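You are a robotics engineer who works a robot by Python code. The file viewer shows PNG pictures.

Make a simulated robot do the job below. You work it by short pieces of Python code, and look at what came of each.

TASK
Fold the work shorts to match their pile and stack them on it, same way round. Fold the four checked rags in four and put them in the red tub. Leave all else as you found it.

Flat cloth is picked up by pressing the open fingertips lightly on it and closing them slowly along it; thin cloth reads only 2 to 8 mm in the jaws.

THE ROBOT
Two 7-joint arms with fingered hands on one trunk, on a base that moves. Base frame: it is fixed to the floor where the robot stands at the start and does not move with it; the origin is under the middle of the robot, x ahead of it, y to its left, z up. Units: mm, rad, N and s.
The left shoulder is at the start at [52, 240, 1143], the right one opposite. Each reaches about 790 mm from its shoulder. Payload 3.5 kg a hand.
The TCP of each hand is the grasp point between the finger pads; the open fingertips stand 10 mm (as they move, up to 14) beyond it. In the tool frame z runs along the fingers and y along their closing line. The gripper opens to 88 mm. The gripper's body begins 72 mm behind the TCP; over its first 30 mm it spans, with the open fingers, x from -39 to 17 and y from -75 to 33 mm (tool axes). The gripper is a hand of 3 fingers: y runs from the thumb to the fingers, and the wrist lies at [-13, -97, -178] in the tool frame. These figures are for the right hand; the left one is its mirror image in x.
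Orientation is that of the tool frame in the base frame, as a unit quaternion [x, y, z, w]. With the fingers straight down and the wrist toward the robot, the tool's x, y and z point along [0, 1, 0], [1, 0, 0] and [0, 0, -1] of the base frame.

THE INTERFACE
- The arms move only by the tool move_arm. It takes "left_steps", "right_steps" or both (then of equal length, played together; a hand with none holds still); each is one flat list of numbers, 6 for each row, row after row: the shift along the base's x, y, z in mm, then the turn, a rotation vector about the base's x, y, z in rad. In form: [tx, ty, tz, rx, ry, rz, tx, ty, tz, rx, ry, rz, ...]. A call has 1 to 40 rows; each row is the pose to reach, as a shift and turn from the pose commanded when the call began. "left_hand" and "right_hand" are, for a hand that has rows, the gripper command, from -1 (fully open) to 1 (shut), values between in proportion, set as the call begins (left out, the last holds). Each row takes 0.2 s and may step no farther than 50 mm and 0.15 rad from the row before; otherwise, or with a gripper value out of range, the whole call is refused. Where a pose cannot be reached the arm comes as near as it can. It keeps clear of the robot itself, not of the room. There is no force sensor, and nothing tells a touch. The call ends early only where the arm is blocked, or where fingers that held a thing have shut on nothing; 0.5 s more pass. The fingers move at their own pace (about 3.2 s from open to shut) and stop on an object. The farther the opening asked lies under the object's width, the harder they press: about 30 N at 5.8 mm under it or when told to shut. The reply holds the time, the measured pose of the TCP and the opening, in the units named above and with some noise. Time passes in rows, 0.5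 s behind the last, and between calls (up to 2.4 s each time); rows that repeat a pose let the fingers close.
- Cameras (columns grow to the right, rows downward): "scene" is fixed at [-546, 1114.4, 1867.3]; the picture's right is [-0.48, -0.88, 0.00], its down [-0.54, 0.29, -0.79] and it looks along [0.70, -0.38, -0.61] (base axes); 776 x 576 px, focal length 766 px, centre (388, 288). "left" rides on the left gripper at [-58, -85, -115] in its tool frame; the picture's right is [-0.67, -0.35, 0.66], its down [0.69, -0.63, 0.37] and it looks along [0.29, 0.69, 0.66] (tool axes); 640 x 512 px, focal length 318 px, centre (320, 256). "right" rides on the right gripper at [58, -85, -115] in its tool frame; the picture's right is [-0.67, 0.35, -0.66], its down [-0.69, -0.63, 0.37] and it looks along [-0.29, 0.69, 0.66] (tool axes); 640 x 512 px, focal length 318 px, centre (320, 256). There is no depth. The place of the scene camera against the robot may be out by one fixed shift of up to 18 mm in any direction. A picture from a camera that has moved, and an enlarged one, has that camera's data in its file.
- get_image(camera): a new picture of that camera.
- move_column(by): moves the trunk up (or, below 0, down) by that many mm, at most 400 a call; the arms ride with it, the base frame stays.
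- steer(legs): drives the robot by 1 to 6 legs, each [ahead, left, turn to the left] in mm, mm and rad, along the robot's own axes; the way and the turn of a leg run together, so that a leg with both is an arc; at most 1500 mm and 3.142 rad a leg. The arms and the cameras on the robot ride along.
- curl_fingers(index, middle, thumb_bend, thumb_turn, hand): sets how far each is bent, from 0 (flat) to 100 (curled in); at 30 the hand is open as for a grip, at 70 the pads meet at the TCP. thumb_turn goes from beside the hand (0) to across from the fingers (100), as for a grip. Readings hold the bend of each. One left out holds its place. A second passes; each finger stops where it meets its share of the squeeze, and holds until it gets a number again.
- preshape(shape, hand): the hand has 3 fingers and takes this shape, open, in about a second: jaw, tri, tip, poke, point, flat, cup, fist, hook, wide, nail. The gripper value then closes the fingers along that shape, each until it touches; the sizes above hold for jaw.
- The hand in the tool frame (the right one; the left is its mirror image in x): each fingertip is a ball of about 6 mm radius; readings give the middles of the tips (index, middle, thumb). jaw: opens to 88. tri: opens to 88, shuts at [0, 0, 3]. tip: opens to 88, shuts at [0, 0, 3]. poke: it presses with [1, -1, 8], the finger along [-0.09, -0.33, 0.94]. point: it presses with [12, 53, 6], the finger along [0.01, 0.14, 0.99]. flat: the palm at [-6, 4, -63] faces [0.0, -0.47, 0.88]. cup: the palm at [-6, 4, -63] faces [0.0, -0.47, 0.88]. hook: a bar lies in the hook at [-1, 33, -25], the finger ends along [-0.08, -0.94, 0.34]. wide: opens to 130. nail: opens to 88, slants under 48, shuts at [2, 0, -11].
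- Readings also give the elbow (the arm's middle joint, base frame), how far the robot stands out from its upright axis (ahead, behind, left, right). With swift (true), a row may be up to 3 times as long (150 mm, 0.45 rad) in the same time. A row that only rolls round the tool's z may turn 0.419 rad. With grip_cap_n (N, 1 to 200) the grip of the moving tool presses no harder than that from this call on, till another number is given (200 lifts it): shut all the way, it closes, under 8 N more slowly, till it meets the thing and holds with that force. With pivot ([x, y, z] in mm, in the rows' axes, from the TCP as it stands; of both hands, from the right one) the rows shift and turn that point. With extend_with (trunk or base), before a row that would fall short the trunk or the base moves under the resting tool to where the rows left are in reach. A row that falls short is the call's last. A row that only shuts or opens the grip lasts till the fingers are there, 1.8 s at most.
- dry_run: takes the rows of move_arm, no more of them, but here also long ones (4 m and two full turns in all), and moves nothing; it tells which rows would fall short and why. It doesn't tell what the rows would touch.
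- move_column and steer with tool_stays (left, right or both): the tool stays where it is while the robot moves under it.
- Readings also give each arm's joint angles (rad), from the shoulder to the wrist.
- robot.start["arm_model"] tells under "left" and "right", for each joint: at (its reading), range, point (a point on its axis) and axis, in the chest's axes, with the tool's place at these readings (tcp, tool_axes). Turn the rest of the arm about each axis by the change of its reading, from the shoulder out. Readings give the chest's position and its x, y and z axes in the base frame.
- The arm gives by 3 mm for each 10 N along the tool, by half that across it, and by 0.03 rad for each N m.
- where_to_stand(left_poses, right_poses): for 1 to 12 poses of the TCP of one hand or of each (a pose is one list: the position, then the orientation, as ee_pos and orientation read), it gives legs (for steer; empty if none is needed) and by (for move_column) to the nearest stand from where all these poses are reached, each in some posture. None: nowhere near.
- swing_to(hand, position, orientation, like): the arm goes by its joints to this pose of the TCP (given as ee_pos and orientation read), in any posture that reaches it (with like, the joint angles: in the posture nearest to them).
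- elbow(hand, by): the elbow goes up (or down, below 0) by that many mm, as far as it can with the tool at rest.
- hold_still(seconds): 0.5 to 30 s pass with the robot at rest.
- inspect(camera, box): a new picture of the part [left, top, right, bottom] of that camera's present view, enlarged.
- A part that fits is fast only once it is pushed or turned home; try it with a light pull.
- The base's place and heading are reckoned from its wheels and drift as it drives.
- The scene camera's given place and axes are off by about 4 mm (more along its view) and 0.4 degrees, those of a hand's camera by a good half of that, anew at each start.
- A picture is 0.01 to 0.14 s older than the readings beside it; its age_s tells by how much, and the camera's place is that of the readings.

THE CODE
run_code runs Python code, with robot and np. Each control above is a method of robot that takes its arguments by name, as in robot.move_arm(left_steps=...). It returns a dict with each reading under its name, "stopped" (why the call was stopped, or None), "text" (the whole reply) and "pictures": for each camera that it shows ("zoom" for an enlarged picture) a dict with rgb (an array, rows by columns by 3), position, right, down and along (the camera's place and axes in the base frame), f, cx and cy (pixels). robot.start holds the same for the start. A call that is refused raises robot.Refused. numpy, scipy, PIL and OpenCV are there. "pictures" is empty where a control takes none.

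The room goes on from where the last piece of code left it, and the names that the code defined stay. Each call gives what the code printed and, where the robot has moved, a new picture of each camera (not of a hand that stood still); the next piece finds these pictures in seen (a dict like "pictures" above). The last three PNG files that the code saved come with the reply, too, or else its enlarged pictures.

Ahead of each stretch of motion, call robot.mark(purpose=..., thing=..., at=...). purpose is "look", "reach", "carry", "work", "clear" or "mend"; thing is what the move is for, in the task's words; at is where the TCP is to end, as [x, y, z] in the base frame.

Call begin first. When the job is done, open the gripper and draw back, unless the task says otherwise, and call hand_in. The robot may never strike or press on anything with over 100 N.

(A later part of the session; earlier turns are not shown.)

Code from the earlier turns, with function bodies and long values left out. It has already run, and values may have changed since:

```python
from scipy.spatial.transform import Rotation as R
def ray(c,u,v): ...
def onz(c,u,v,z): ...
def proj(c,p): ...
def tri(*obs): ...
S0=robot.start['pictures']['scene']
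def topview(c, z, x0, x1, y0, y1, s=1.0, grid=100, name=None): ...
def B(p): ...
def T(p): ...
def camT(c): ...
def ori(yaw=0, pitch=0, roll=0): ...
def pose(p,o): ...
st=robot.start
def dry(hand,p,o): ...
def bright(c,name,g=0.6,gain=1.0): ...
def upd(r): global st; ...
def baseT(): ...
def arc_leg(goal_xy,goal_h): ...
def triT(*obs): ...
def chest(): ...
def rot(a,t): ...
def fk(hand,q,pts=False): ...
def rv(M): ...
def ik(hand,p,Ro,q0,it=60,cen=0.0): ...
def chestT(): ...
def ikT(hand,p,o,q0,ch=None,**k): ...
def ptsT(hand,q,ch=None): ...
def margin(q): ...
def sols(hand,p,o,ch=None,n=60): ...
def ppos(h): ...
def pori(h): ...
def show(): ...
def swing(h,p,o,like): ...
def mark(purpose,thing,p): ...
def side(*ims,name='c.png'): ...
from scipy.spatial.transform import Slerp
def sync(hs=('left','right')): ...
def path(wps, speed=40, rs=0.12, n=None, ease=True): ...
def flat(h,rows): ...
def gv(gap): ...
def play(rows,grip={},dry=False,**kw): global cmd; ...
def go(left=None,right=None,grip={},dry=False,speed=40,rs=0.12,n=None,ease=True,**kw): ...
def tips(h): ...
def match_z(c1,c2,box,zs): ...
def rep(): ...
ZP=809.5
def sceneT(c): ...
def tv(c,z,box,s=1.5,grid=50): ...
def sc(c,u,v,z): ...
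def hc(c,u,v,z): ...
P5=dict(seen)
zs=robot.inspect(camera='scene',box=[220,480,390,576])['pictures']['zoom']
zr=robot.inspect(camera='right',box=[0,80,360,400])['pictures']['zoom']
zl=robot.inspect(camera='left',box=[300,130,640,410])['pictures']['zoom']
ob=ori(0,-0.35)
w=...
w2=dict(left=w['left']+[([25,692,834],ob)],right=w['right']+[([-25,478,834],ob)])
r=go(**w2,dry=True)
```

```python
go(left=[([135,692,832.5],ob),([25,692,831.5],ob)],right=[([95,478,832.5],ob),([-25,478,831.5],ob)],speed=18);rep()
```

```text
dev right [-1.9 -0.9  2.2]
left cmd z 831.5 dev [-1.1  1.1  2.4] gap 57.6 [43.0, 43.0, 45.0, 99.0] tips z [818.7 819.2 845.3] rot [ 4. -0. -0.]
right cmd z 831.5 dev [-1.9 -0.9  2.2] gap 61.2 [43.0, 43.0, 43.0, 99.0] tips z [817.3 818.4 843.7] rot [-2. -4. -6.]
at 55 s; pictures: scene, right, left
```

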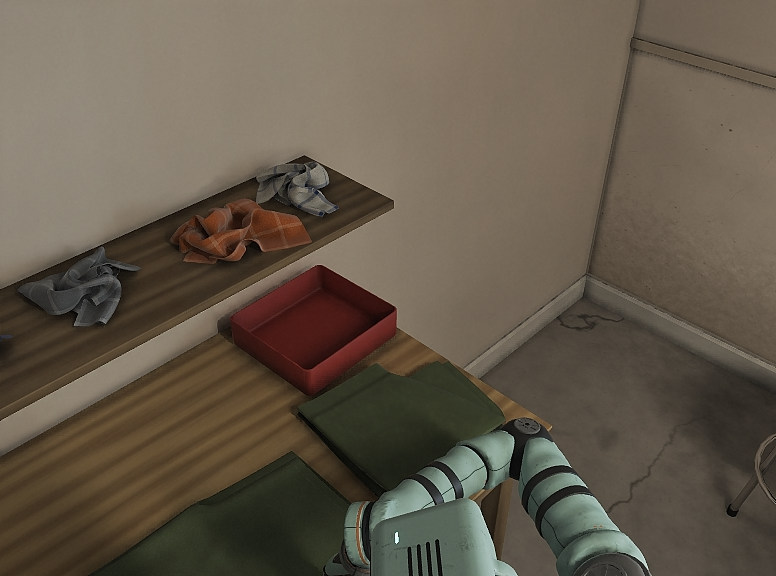

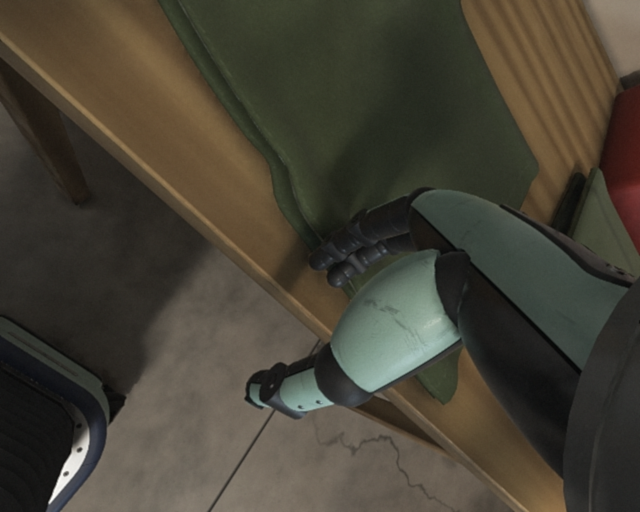

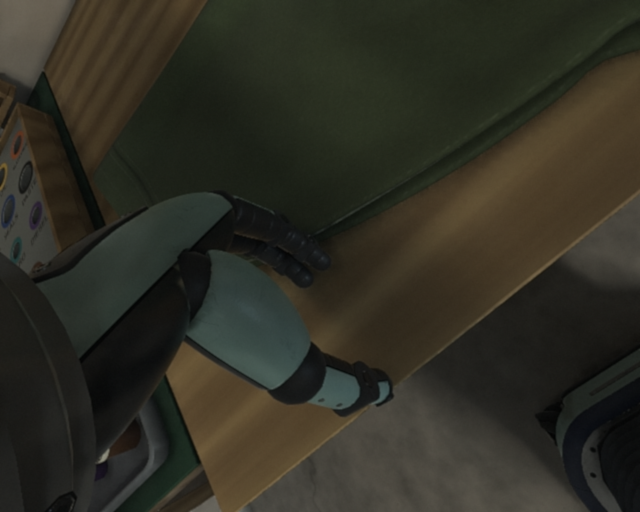

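```python
P6=dict(seen)
side(tv(P6['left'],808,(-60,400,480,900),1.3),tv(P6['right'],808,(-60,400,250,700),1.3),name='a.png')
tv(S0,822,(-60,420,-60,380),2).save('b.png')
def chm(u,v,h,c):
    pit=np.interp(c,[-224,-177,-92,0,100,230],[.54,.44,.279,.144,.04,0]);x=np.interp(c,[-224,-177,-92,0,100,230],[128,102.5,56,13.7,-18,-30]);z=np.interp(c,[-224,-177,-92,0,100,230],[883,943,1046,1147.5,1250,1381])
    Rz_=R.from_rotvec([0,0,h]);return np.array([u,v,0])+Rz_.apply([x,0,z]),(Rz_*R.from_rotvec([0,pit,0])).as_matrix()
def track(h,wps,ch,q0=None,verbose=True,n=4):
    q=np.array(st[h+'_joint angles'] if q0 is None else q0);worst=9;bad=0
    for i,(p,o) in enumerate(wps):
        p=np.array(p,float)
        steps=[(p,o)] if i==0 else [(np.array(wps[i-1][0])*(1-s)+p*s,Slerp([0,1],R.concatenate([wps[i-1][1],o]))(s)) for s in np.linspace(0,1,n+1)[1:]]
        for pp,oo in steps:
            q,e,a=ikT(h,pp,oo,q,ch,cen=0.15,it=30);worst=min(worst,margin(q));bad=max(bad,e+300*a)
        if verbose:P=ptsT(h,q,ch);print(h,p,q,'m',round(margin(q),2),'err',round(e,1),round(a,3),'elb',P[3].round(),'w',P[5].round())
    return q,worst,bad
for stand in [(-290,520,0,-150),(-300,540,0,-92)]:
    ch=chm(*stand);print(stand)
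    track('left',[([200,780,900],ori(-0.6,0)),([298,805,810],ori(-1.3,0)),([296,560,1000],ori(-1.2,-0.1)),([295,300,835],ori(-1.2,-0.3))],ch)
    track('right',[([100,600,900],ori(0.6,0)),([155,805,810],ori(1.3,0)),([155,560,1000],ori(1.3,0.2)),([155,300,835],ori(1.3,0.4))],ch)
```

```text
(-290, 520, 0, -150)
left [200. 780. 900.] [ 1.31  1.89 -0.65  2.25  2.1  -1.13  0.58] m 0.27 err 0.0 0.0 elb [ -87. 1036. 1062.] w [ 127.  845. 1078.]
left [298. 805. 810.] [ 1.25  1.38 -0.68  1.58  2.43 -1.49 -0.43] m 0.44 err 0.0 0.0 elb [  19. 1008.  954.] w [284. 902. 988.]
left [ 296.  560. 1000.] [ 2.04  0.88 -0.93  1.44  2.36 -1.79  0.45] m 0.51 err 0.0 0.0 elb [ 135.  850. 1056.] w [ 279.  638. 1187.]
left [295. 300. 835.] [ 2.14 -0.17 -0.82  0.31  1.76 -1.65  0.2 ] m 0.23 err 6.9 0.01 elb [  90.  554. 1001.] w [ 287.  347. 1031.]
right [100. 600. 900.] [ 1.96  0.49 -0.96  2.21  1.93 -2.21  2.21] m 0.31 err 0.1 0.0 elb [ 161.  292. 1001.] w [  27.  535. 1078.]
right [155. 805. 810.] [ 1.78 -0.08 -0.92  1.26  1.42 -1.52  0.7 ] m 0.32 err 0.0 0.0 elb [113. 434. 906.] w [141. 708. 988.]
right [ 155.  560. 1000.] [ 1.79  0.73 -0.56  2.04  2.04 -1.7   0.9 ] m 0.48 err 0.0 0.0 elb [150. 204. 980.] w [ 132.  431. 1155.]
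right [155. 300. 835.] [ 0.46  1.04  0.29  2.22  2.32 -1.53 -0.13] m 0.3 err 0.0 0.0 elb [-89.  25. 810.] w [125. 144. 961.]
(-300, 540, 0, -92)
left [200. 780. 900.] [ 1.14  1.59 -0.74  2.17  1.77 -1.13  0.68] m 0.34 err 0.0 0.0 elb [ -72. 1053. 1074.] w [ 127.  845. 1078.]
left [298. 805. 810.] [ 1.14  1.11 -0.72  1.37  2.26 -1.46 -0.54] m 0.6 err 0.0 0.0 elb [ 12. 993. 978.] w [284. 902. 988.]
left [ 296.  560. 1000.] [ 1.81  0.73 -0.94  1.32  2.17 -1.67  0.31] m 0.69 err 0.0 0.0 elb [ 108.  846. 1087.] w [ 279.  638. 1187.]
left [295. 300. 835.] [ 1.97 -0.33 -0.89  0.03  1.69 -1.4  -0.07] m 0.0 err 57.0 0.05 elb [  25.  551. 1043.] w [ 251.  376. 1013.]
right [100. 600. 900.] [ 1.56  0.49 -0.98  2.21  1.62 -2.14  1.97] m 0.3 err 0.0 0.0 elb [111. 275. 987.] w [  27.  535. 1078.]
right [155. 805. 810.] [ 1.56 -0.07 -0.99  1.16  1.35 -1.32  0.49] m 0.33 err 0.0 0.0 elb [ 70. 433. 948.] w [141. 708. 988.]
right [ 155.  560. 1000.] [ 1.49  0.77 -0.63  2.03  1.9  -1.52  0.65] m 0.48 err 0.0 0.0 elb [  93.  188. 1007.] w [ 132.  431. 1155.]
right [155. 300. 835.] [ 0.36  1.06  0.03  1.99  2.28 -1.35 -0.5 ] m 0.52 err 0.0 0.0 elb [-134.   42.  889.] w [125. 144. 961.]
at 55 s; pictures: a.png, b.png
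```

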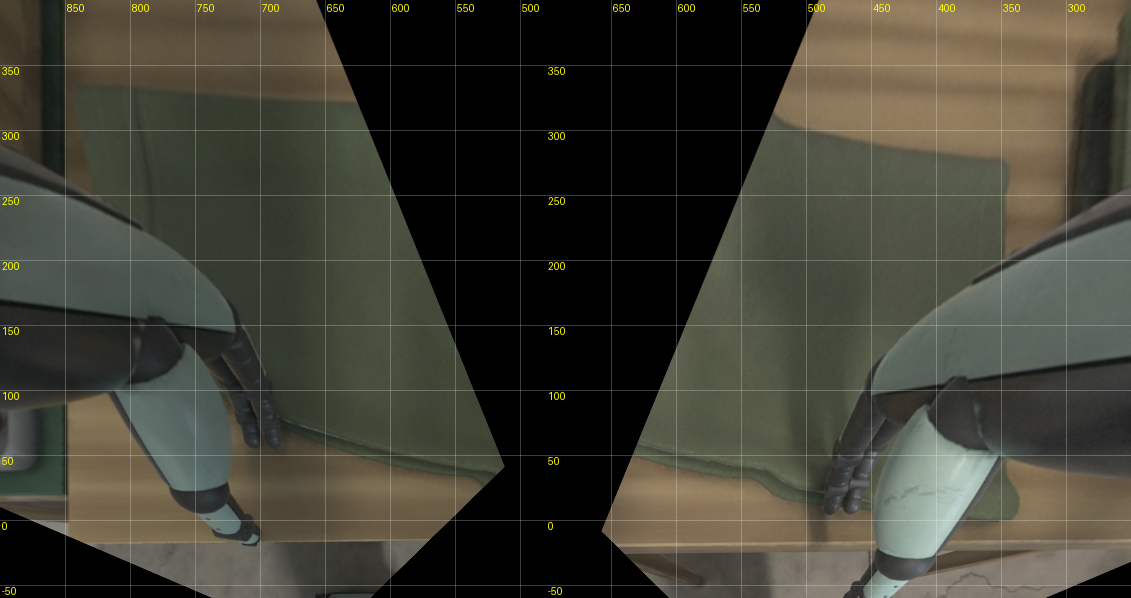

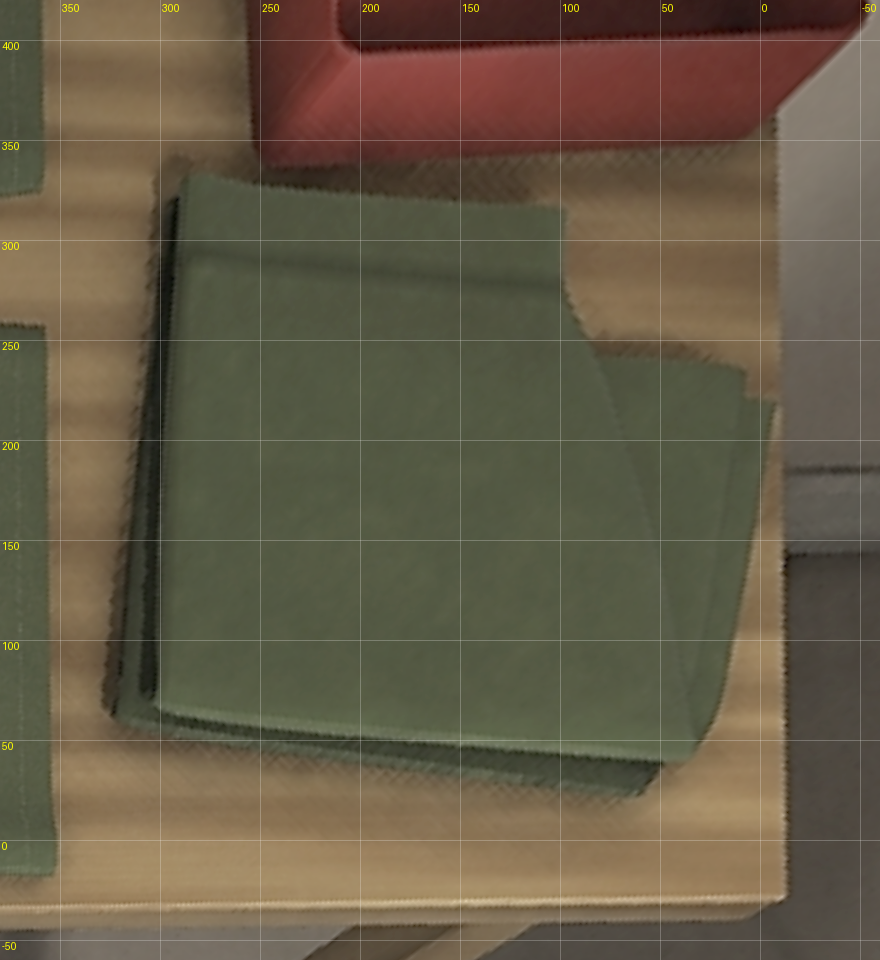

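```python
sync()
mark('reach','work shorts',[300,810,815])
w=dict(left=[([40,715,880],ori(-0.25,-0.2)),([125,890,935],ori(-1.3,0))],right=[([-20,510,885],ori(0.25,-0.2)),([-12,885,935],ori(1.3,0))])
r=go(**w,dry=True)
if 'every row' in r['text']:
    go(**w,grip={'left':gv(40),'right':gv(40)});show()
```

```text
DRY right hand would fall short: row 15 (row 15: the arm would meet the robot's body; short by 15.0 mm and 0.035 rad; no clear posture reaches the last pose from here; it does with the base 100.0 mm ahead and 0.0 to the left and the trunk moved by 150.0; with extend_with the robot looks for a place from which the rows are in reach)
left
at 55 s; pictures: scene
```

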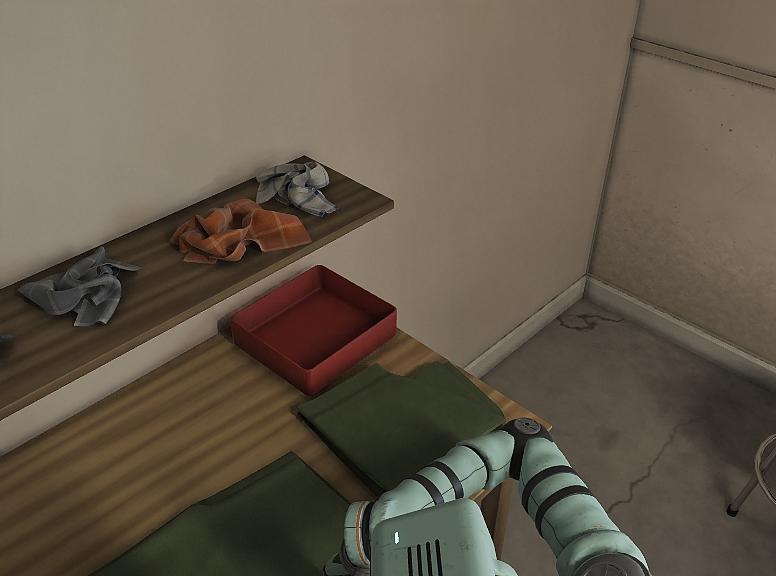

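```python
w=dict(left=[([45,705,870],ori(-0.25,-0.2)),([158,808,905],ori(-1.3,0))],right=[([-20,510,875],ori(0.25,-0.2)),([12,803,905],ori(1.3,0))])
r=go(**w,dry=True)
if 'every row' in r['text']:
    go(**w,grip={'left':gv(40),'right':gv(40)})
    upd(robot.steer(legs=[[142,0,0]]));sync();show()
```

```text
DRY every row is in reach
left 
left [298.  807.2 905.5] yaw,pitch,roll [-1.3 -0.  -0. ] gap 39.6 q [ 1.32  1.06 -0.63  1.37  2.3  -1.7  -0.25] elbow [  26. 1010. 1007.]
right [151.7 802.7 905.9] yaw,pitch,roll [1.3 0.  0. ] gap 39.6 q [ 1.64  0.06 -0.82  1.36  1.55 -1.61  0.62] elbow [ 78. 443. 982.]
base (array([-316.1,  576.6]), -0.004) chest [-258.  580. 1045.] pitch 0.28 [-131.0, 323.0] t 60.4
at 60 s; pictures: scene, right, left
```

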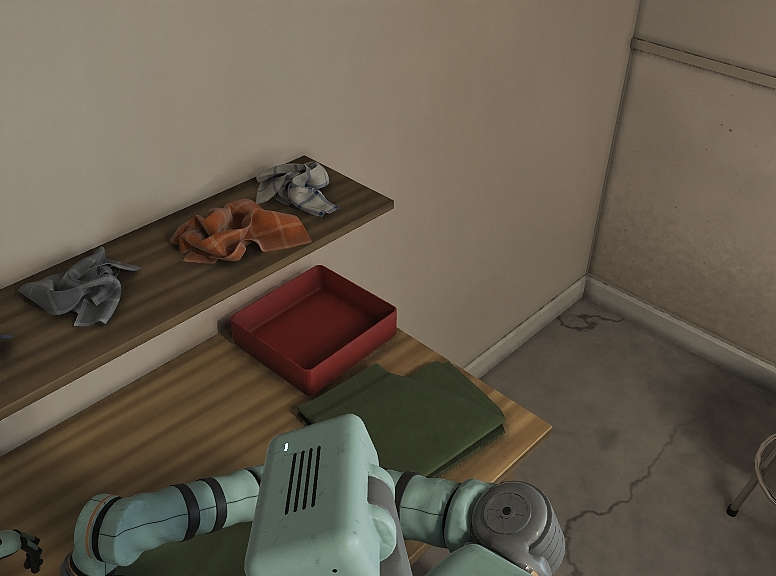

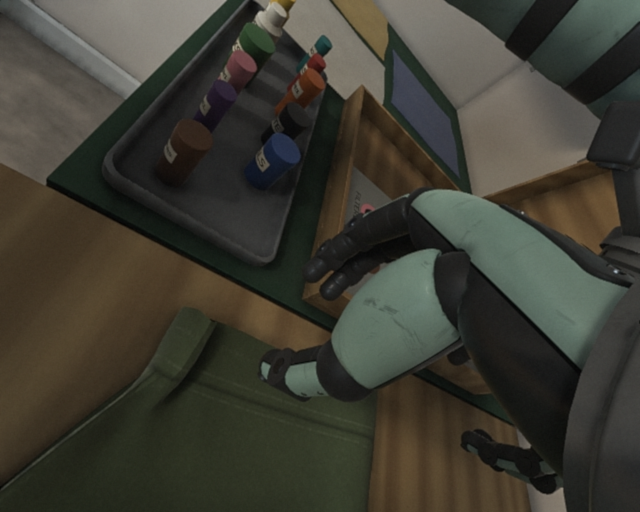

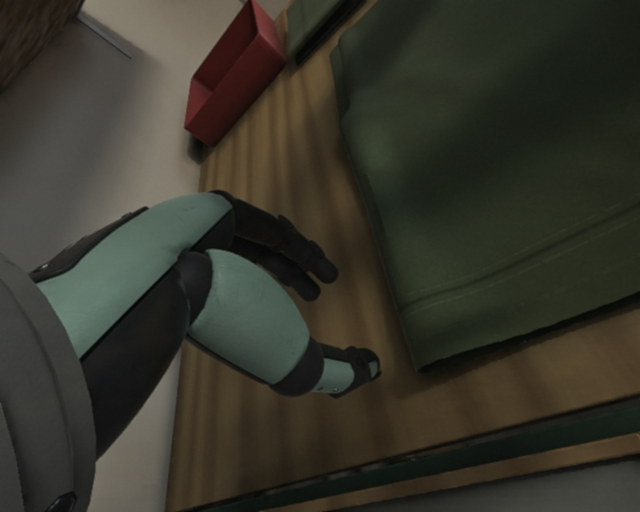

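```python
P7=dict(seen)
side(tv(P7['left'],810,(60,380,680,900),2),tv(P7['right'],810,(60,380,680,900),2),name='a.png')
zr=robot.inspect(camera='right',box=[100,280,300,440])['pictures']['zoom'];bright(zr,'b.png',0.55,1.4)
zl=robot.inspect(camera='left',box=[380,220,640,428])['pictures']['zoom'];bright(zl,'c.png',0.5,1.6)
```

```text
at 60 s; pictures: a.png, b.png, c.png
```

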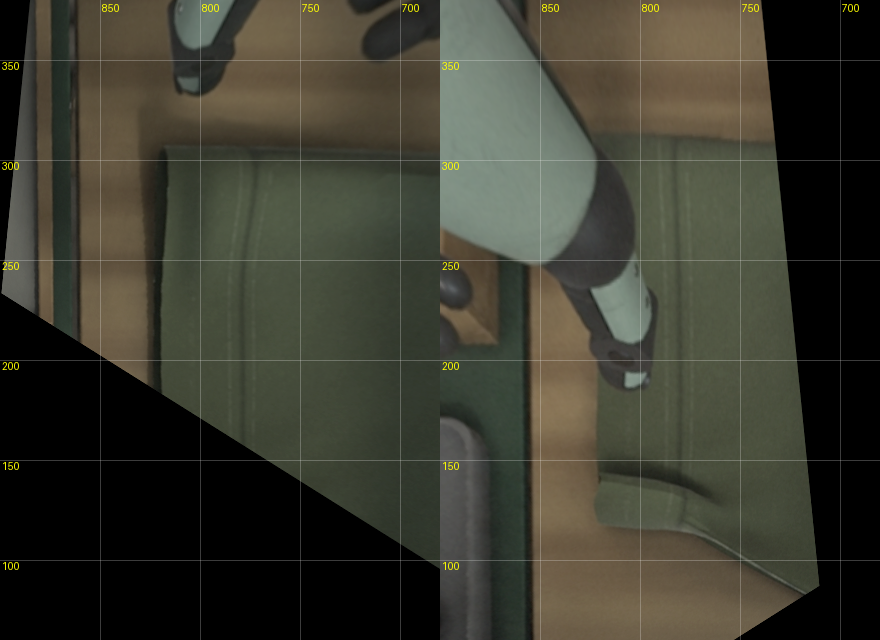

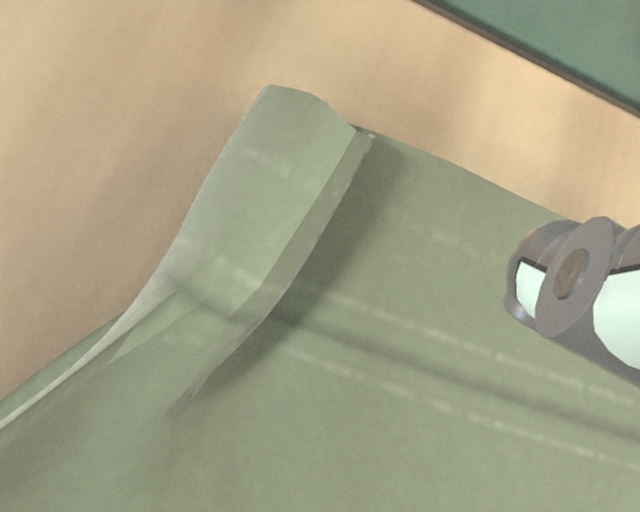

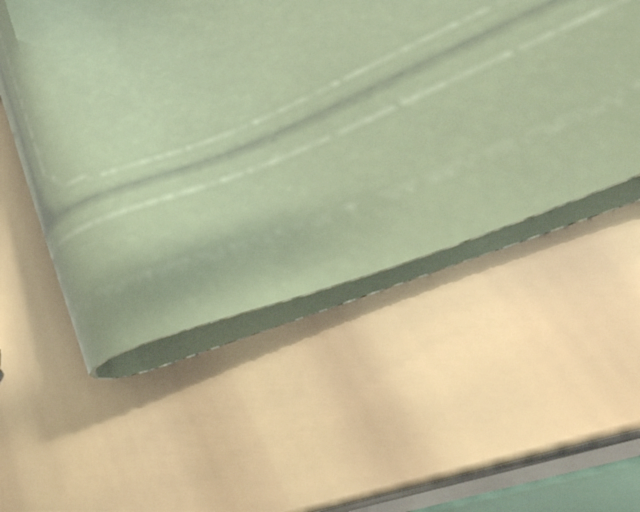

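```python
mark('mend','work shorts',[95,776,820])
oL=ori(-1.4,0);oR=ori(1.4,0)
w=dict(left=[([292,805,860],oL),([290,804,850],oL),([289,804,840],oL)],right=[([158,778,835],oR),([148,777,820],oR),([88,777,819],oR)])
r=go(**w,dry=True)
if 'every row' in r['text']:go(**w,speed=18);rep()
zr=robot.inspect(camera='right',box=[180,200,480,440])['pictures']['zoom'];bright(zr,'b.png',0.55,1.4)
```

```text
DRY every row is in reach
left 
left cmd z 840.0 dev [ 0.5 -0.1 -0.5] gap 39.6 [52.0, 52.0, 52.0, 100.0] tips z [836.7 836.1 836.6] rot [0. 4. 1.]
right cmd z 819.0 dev [-0.2 -0.6  0. ] gap 39.6 [52.0, 52.0, 52.0, 100.0] tips z [815.3 815.7 816.3] rot [-3. -3. -1.]
at 63 s; pictures: scene, right, left, b.png
```

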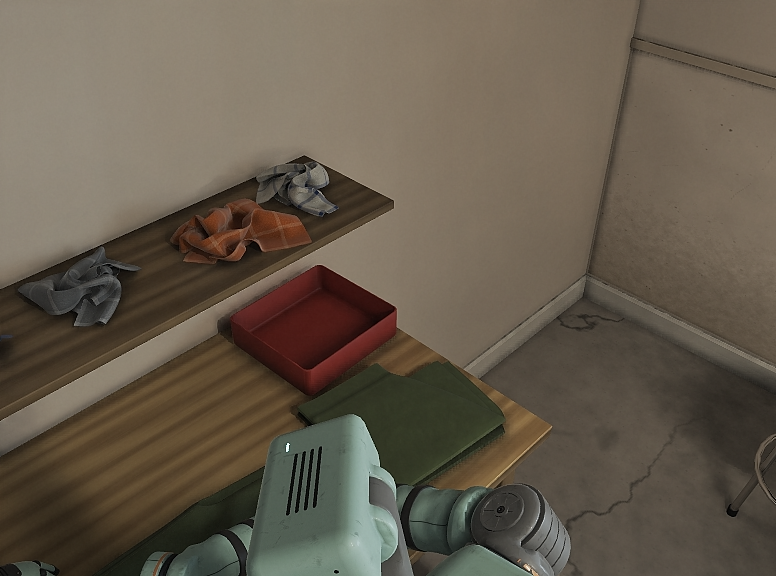

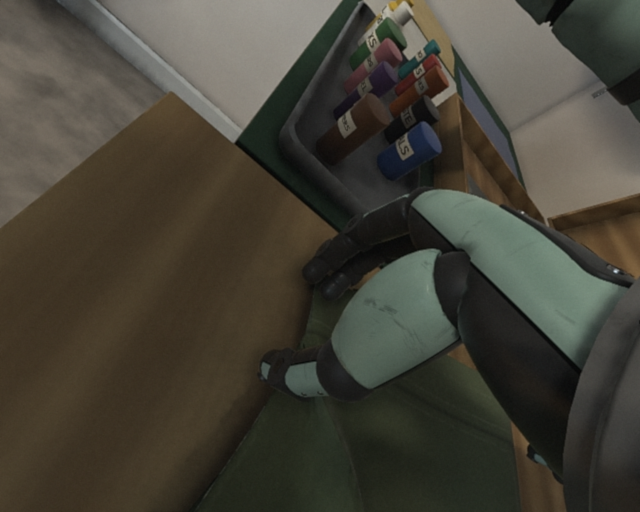

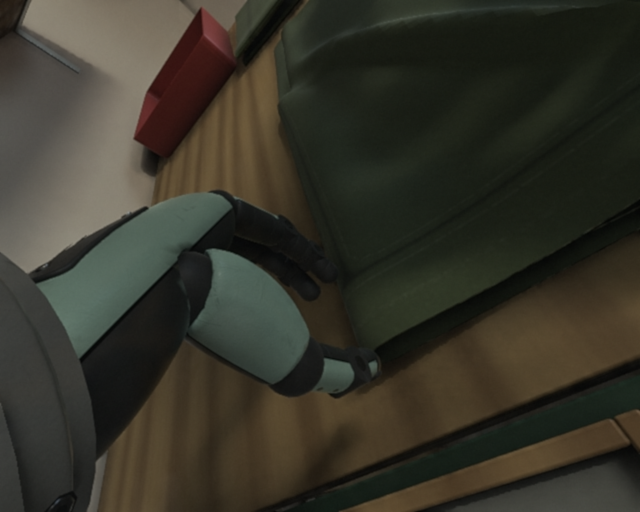

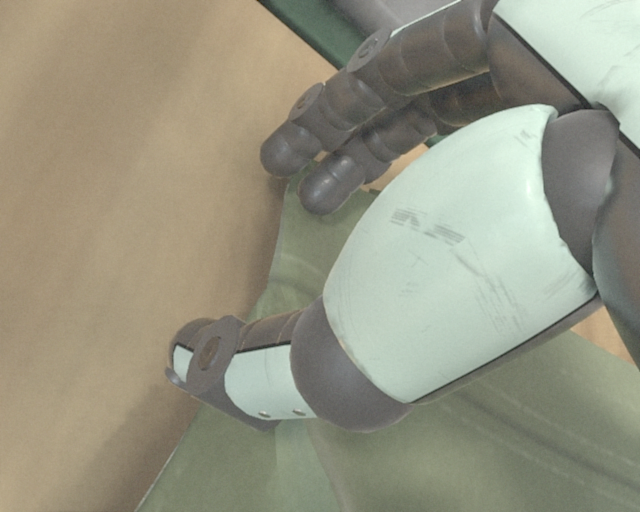

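```python
P8=dict(seen)
side(tv(P8['left'],810,(40,380,600,900),1.8),tv(P8['right'],810,(40,380,680,900),1.8),name='a.png')
zl=robot.inspect(camera='left',box=[240,0,640,400])['pictures']['zoom'];bright(zl,'c.png',0.5,1.6)
zr=robot.inspect(camera='right',box=[170,250,540,512])['pictures']['zoom'];bright(zr,'b.png',0.55,1.4)
```

```text
at 63 s; pictures: a.png, c.png, b.png
```

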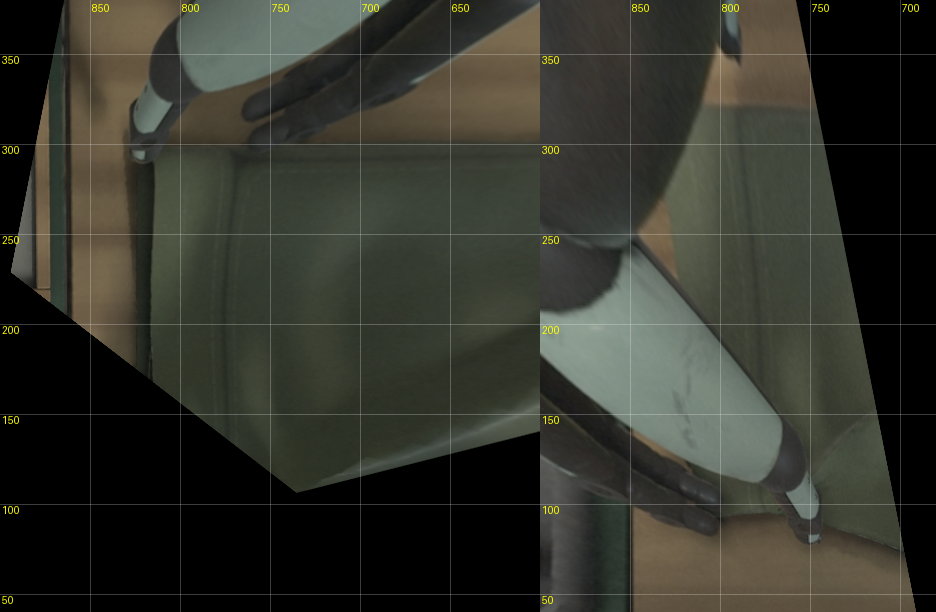

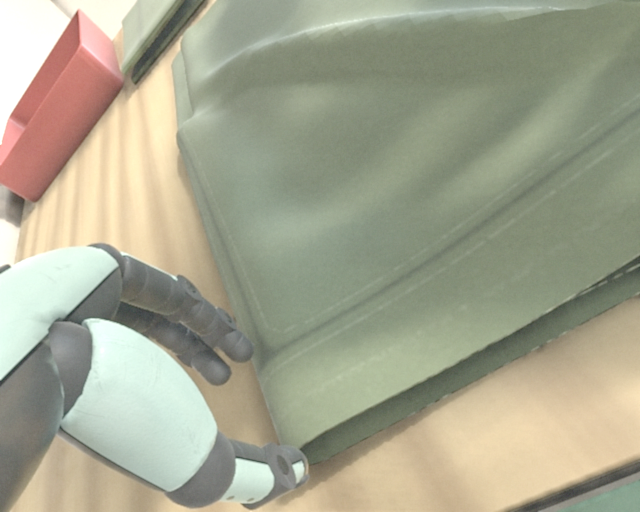

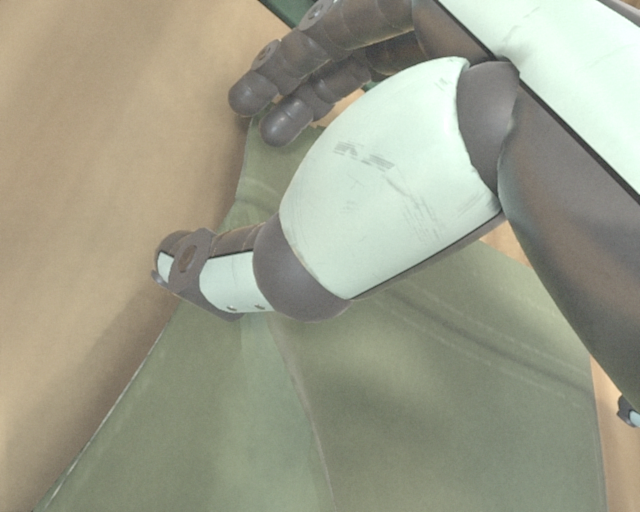

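```python
mark('reach','work shorts',[130,802,810])
go(right=[([88,782,842],oR),([128,801,842],oR)],speed=20)
P8=dict(right=robot.get_image(camera='right')['pictures']['right'],left=robot.get_image(camera='left')['pictures']['left'])
side(tv(P8['left'],810,(40,380,600,900),1.8),tv(P8['right'],810,(40,380,680,900),1.8),name='a.png')
```

```text
at 64 s; pictures: scene, right, a.png
```

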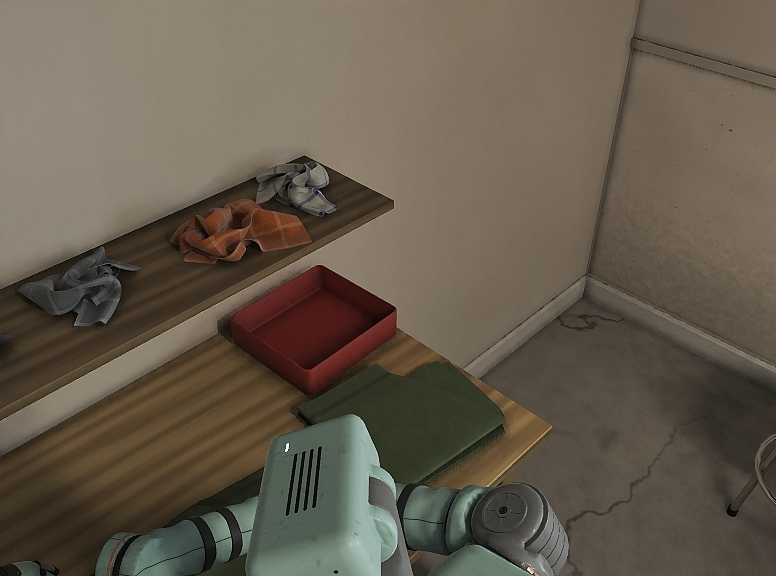

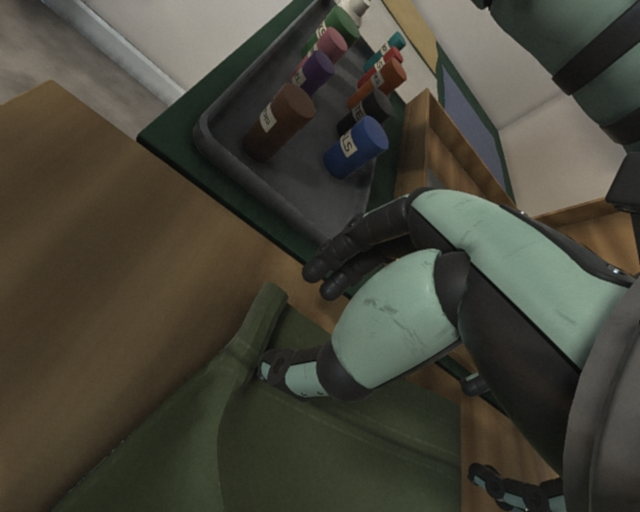

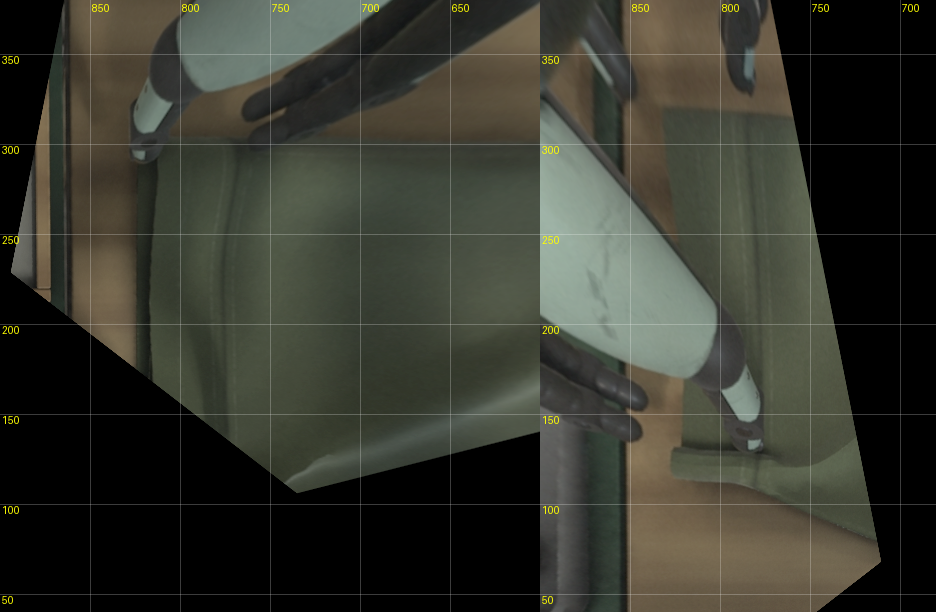

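```python
go(left=[([284,805,822],oL),([284,805,ZP],oL)],right=[([142,804,822],oR),([142,804,ZP],oR)],speed=15);rep()
go(left=[([284,805,ZP],oL)],right=[([142,804,ZP],oR)],grip={'left':1,'right':1},n=1,ease=False);rep()
```

```text
dev left [-0.5 -0.9  4.4]
dev right [-1.  -0.3  3.8]
left cmd z 809.5 dev [-0.5 -0.9  4.4] gap 39.9 [52.0, 53.0, 52.0, 100.0] tips z [811.6 811.6 810.8] rot [-8. -4.  3.]
right cmd z 809.5 dev [-1.  -0.3  3.8] gap 39.6 [52.0, 52.0, 51.0, 100.0] tips z [809.6 809.9 811.6] rot [-5. -5.  1.]
dev left [-0.5 -2.1  4.7]
dev right [-0.8 -0.7  3.9]
left cmd z 809.5 dev [-0.5 -2.1  4.7] gap 3.0 [66.0, 65.0, 70.0, 100.0] tips z [810.7 811.9 812.3] rot [-6. -4.  1.]
right cmd z 809.5 dev [-0.8 -0.7  3.9] gap 0.0 [72.0, 73.0, 60.0, 100.0] tips z [812.9 812.2 811.7] rot [-5. -5. -1.]
at 69 s; pictures: scene, right, left
```

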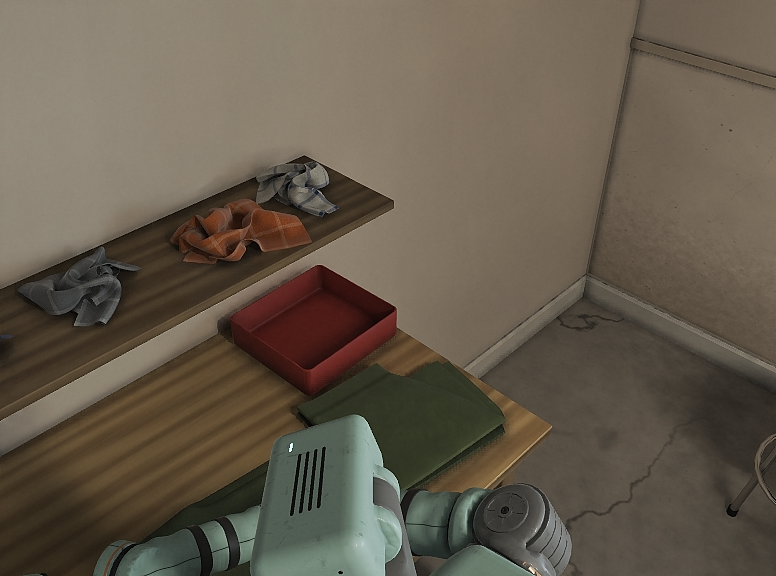

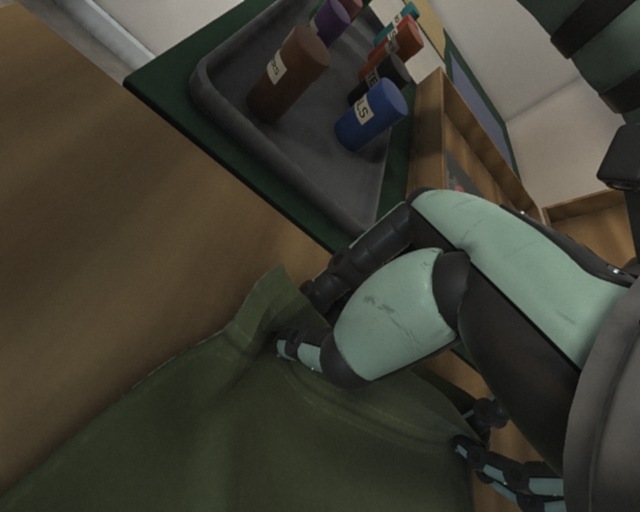

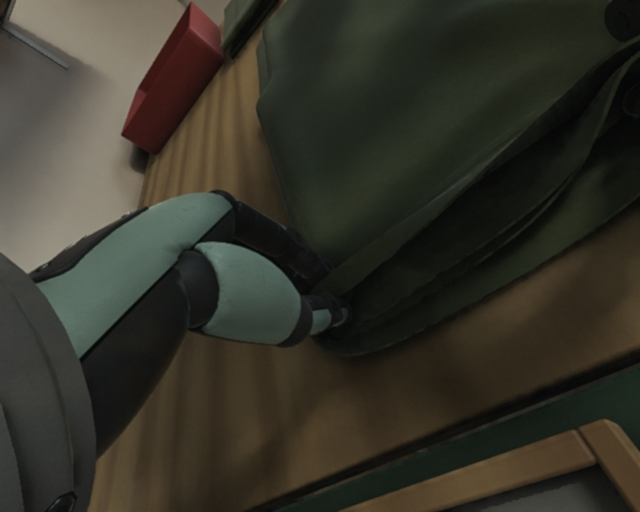

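```python
zl=robot.inspect(camera='left',box=[280,200,480,380])['pictures']['zoom'];bright(zl,'a.png',0.5,2.0)
zl2=robot.inspect(camera='left',box=[440,0,640,240])['pictures']['zoom'];bright(zl2,'b.png',0.5,2.0)
zr=robot.inspect(camera='right',box=[200,240,540,490])['pictures']['zoom'];bright(zr,'c.png',0.55,1.6)
```

```text
at 69 s; pictures: a.png, b.png, c.png
```

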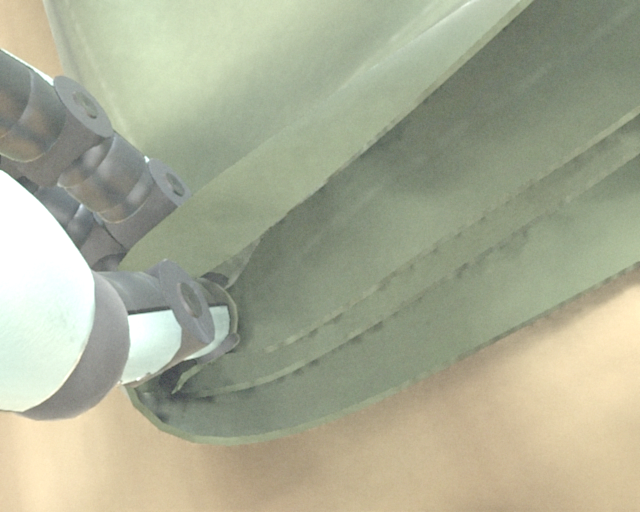

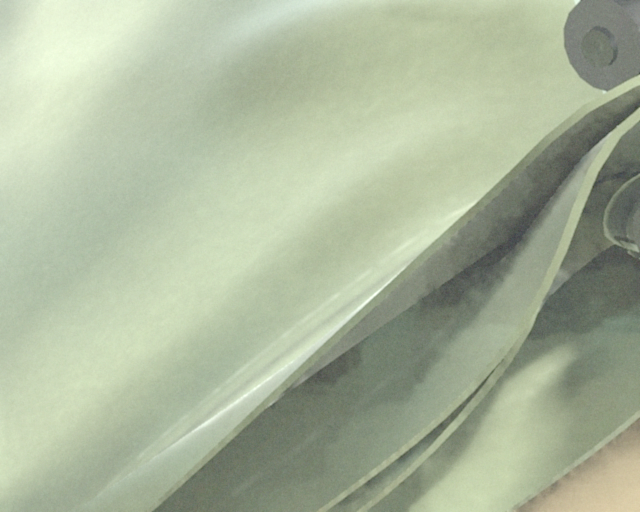

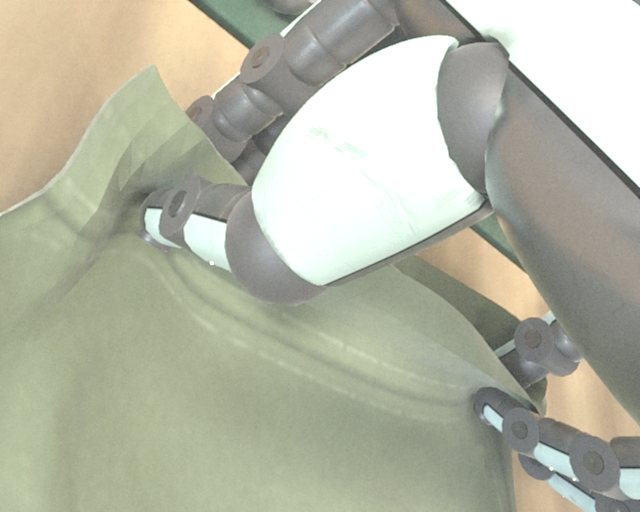

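```python
mark('work','work shorts',[284,302,840])
w=dict(left=[([284,795,850],ori(-1.35,0)),([284,762,905],ori(-1.25,-0.08)),([284,690,970],ori(-1.2,-0.2))],right=[([142,795,850],ori(1.35,0)),([142,762,905],ori(1.3,0.08)),([142,690,970],ori(1.25,0.2))])
r=go(**w,dry=True)
if 'every row' in r['text']:go(**w,speed=25);show()
```

```text
DRY every row is in reach
left 
left [283.4 689.3 969.7] yaw,pitch,roll [-1.2 -0.2 -0. ] gap 2.1 q [ 1.69  0.88 -0.87  1.4   2.24 -1.82  0.27] elbow [  76.  938. 1067.]
right [142.7 688.6 970.5] yaw,pitch,roll [ 1.25  0.2  -0.  ] gap 0.0 q [ 1.54  0.5  -0.75  1.92  1.63 -1.53  0.79] elbow [ 94. 309. 989.]
base (array([-316.2,  576.6]), -0.004) chest [-258.  579. 1045.] pitch 0.28 [-131.0, 323.0] t 71.3
at 72 s; pictures: scene, right, left
```

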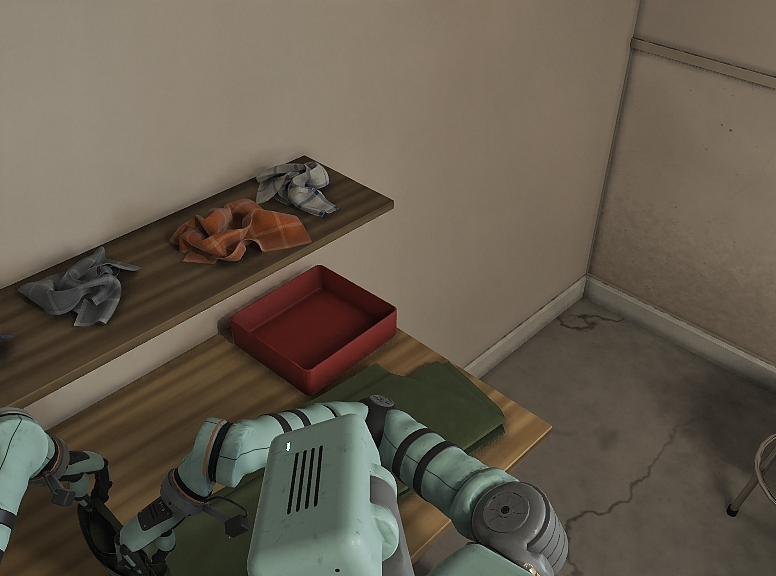

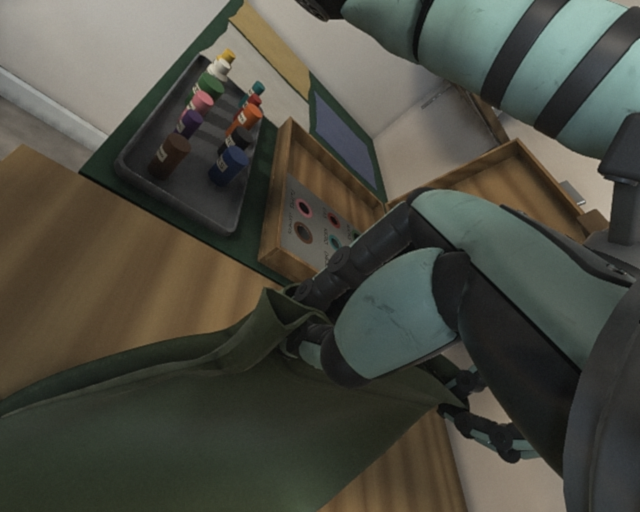

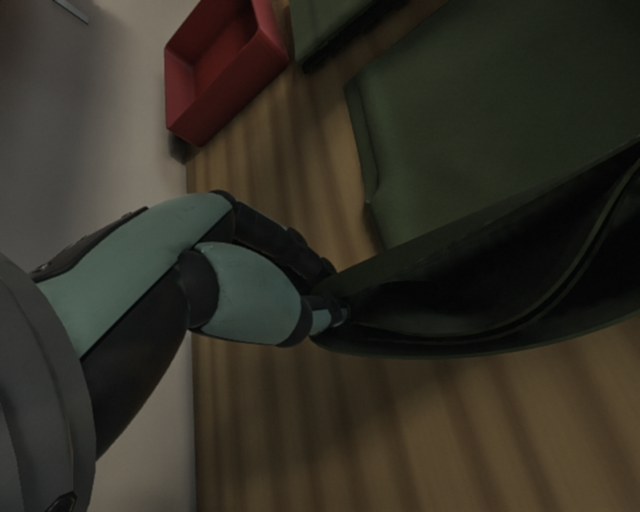

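```python
c=seen['left'];print('hem inner',hc(c,345,88,804),'crotch',hc(c,365,202,806))
upd(robot.steer(legs=[[0,-275,0]]));sync();show()
```

```text
hem inner [288.2 360.  804. ] crotch [308.1 533.8 806. ]
left [283.7 416.7 970. ] yaw,pitch,roll [-1.21 -0.2  -0.  ] gap 2.1 q [ 1.68  0.88 -0.87  1.4   2.24 -1.82  0.27] elbow [  76.  670. 1067.]
right [142.8 416.8 970.5] yaw,pitch,roll [ 1.25  0.21 -0.  ] gap 0.0 q [ 1.54  0.49 -0.75  1.91  1.63 -1.53  0.79] elbow [ 93.  41. 990.]
base (array([-314. ,  313.7]), 0.001) chest [-258.  306. 1045.] pitch 0.28 [-131.0, 323.0] t 73.5
at 74 s; pictures: scene, right, left
```

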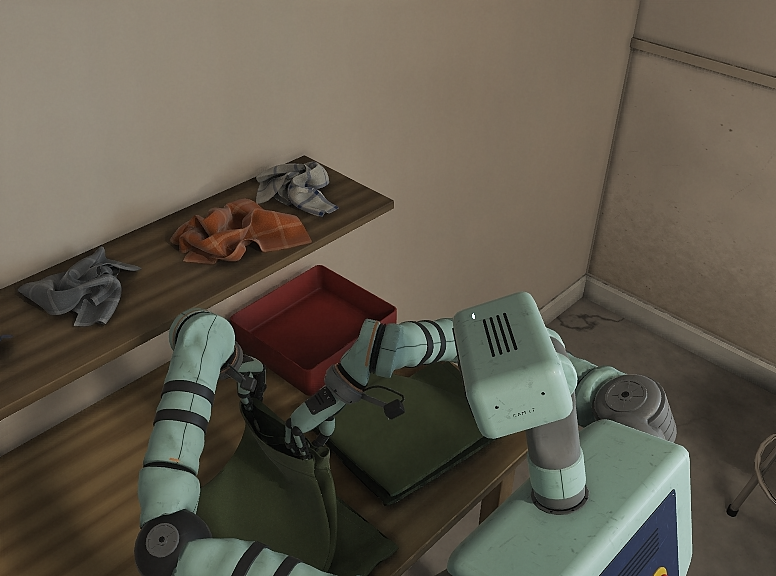

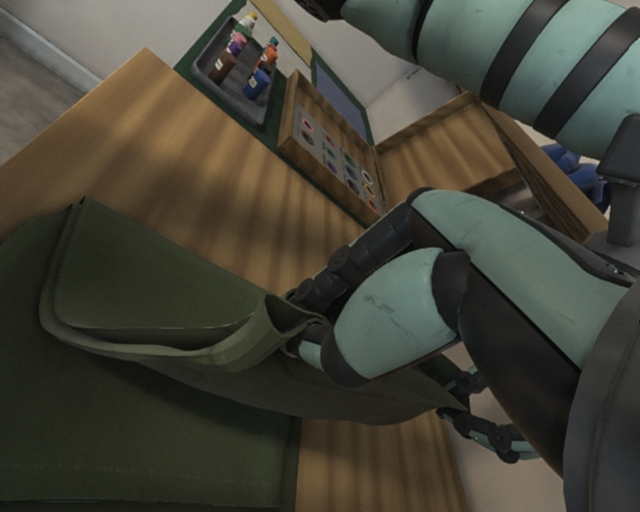

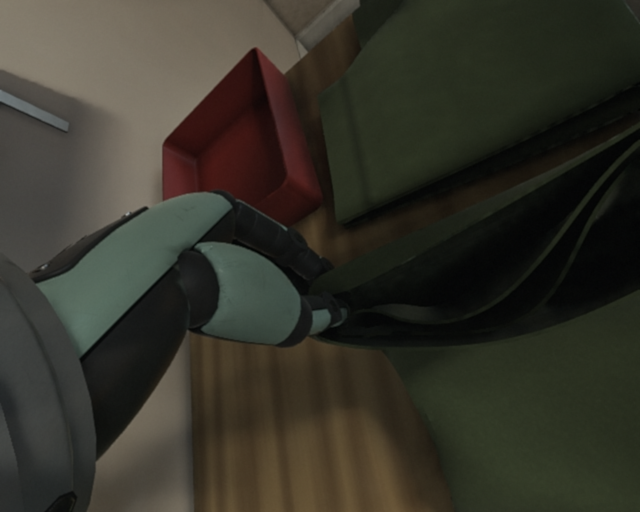

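```python
c=seen['right'];print('hem',hc(c,20,499,808),hc(c,280,507,808),'fold outer',hc(c,84,198,820))
c=seen['left'];print('pile waist L',hc(c,338,223,822),'pile waist R',hc(c,321,93,822))
print(triT((c,338,223),(P5['scene'],298,406)))
w=dict(left=[([284,365,918],ori(-1.2,-0.28)),([284,332,872],ori(-1.2,-0.33)),([284,316,842],ori(-1.2,-0.38))],right=[([142,365,918],ori(1.2,0.28)),([142,332,872],ori(1.2,0.33)),([142,316,842],ori(1.2,0.38))])
r=go(**w,dry=True)
if 'every row' in r['text']:go(**w,speed=22);show()
```

```text
hem [ 92.7 359.3 808. ] [269.7 364.7 808. ] fold outer [ 33.3 550.6 820. ]
pile waist L [338.7 282.  822. ] pile waist R [314.6  92.3 822. ]
(array([295.8, 344.1, 902.8]), [9.8, 9.8])
DRY every row is in reach
left 
left [283.  318.2 841. ] yaw,pitch,roll [-1.21 -0.38 -0.  ] gap 2.1 q [ 1.66  0.51 -1.06  1.18  1.96 -1.72  0.3 ] elbow [ 101.  567. 1017.]
right [141.9 318.6 842.5] yaw,pitch,roll [ 1.2   0.38 -0.  ] gap 0.0 q [ 0.91  0.7  -0.63  2.18  1.33 -1.19  0.39] elbow [-12. -73. 860.]
base (array([-314.1,  314.1]), 0.001) chest [-258.  310. 1046.] pitch 0.28 [-131.0, 323.0] t 76.6
at 77 s; pictures: scene, right, left
```

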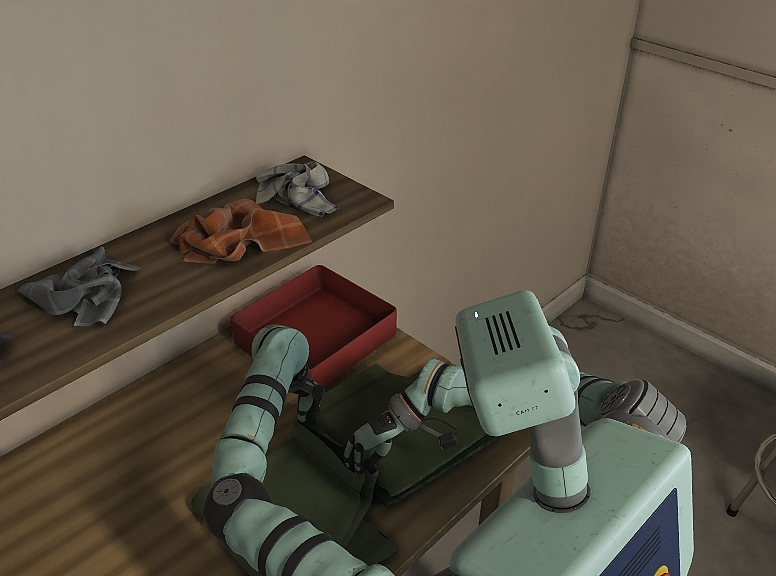

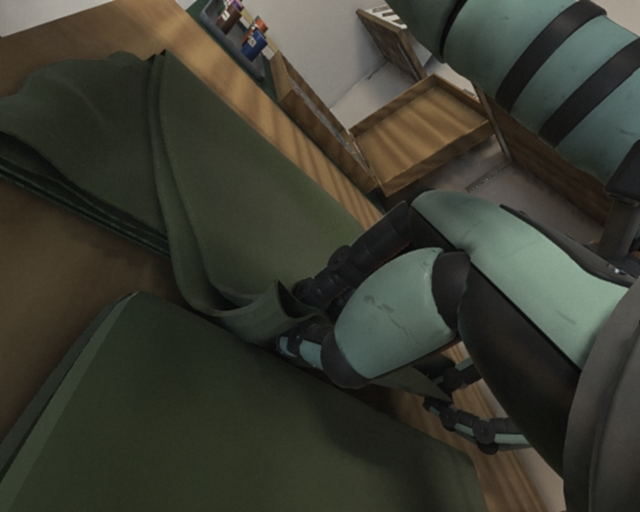

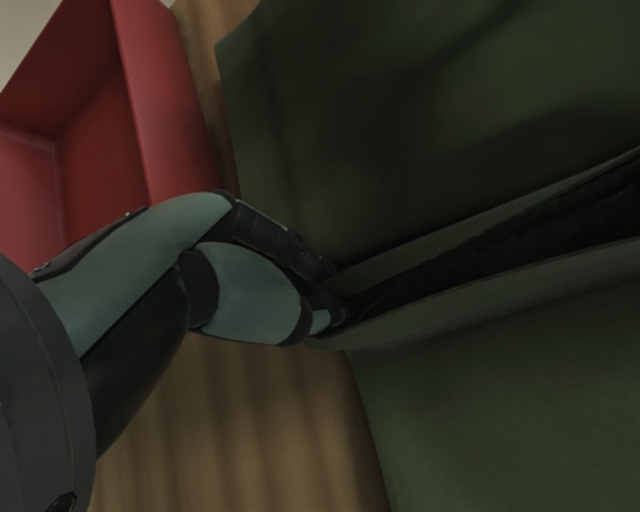

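```python
P9=dict(seen)
zs=robot.inspect(camera='scene',box=[170,390,420,576])['pictures']['zoom'];bright(zs,'a.png',0.55,1.4)
zr=robot.inspect(camera='right',box=[0,20,400,400])['pictures']['zoom'];bright(zr,'b.png',0.55,1.5)
side(tv(zs,815,(-40,380,250,650),1.4),tv(P9['right'],815,(-40,380,250,650),1.4),name='c.png')
```

```text
at 77 s; pictures: a.png, b.png, c.png
```

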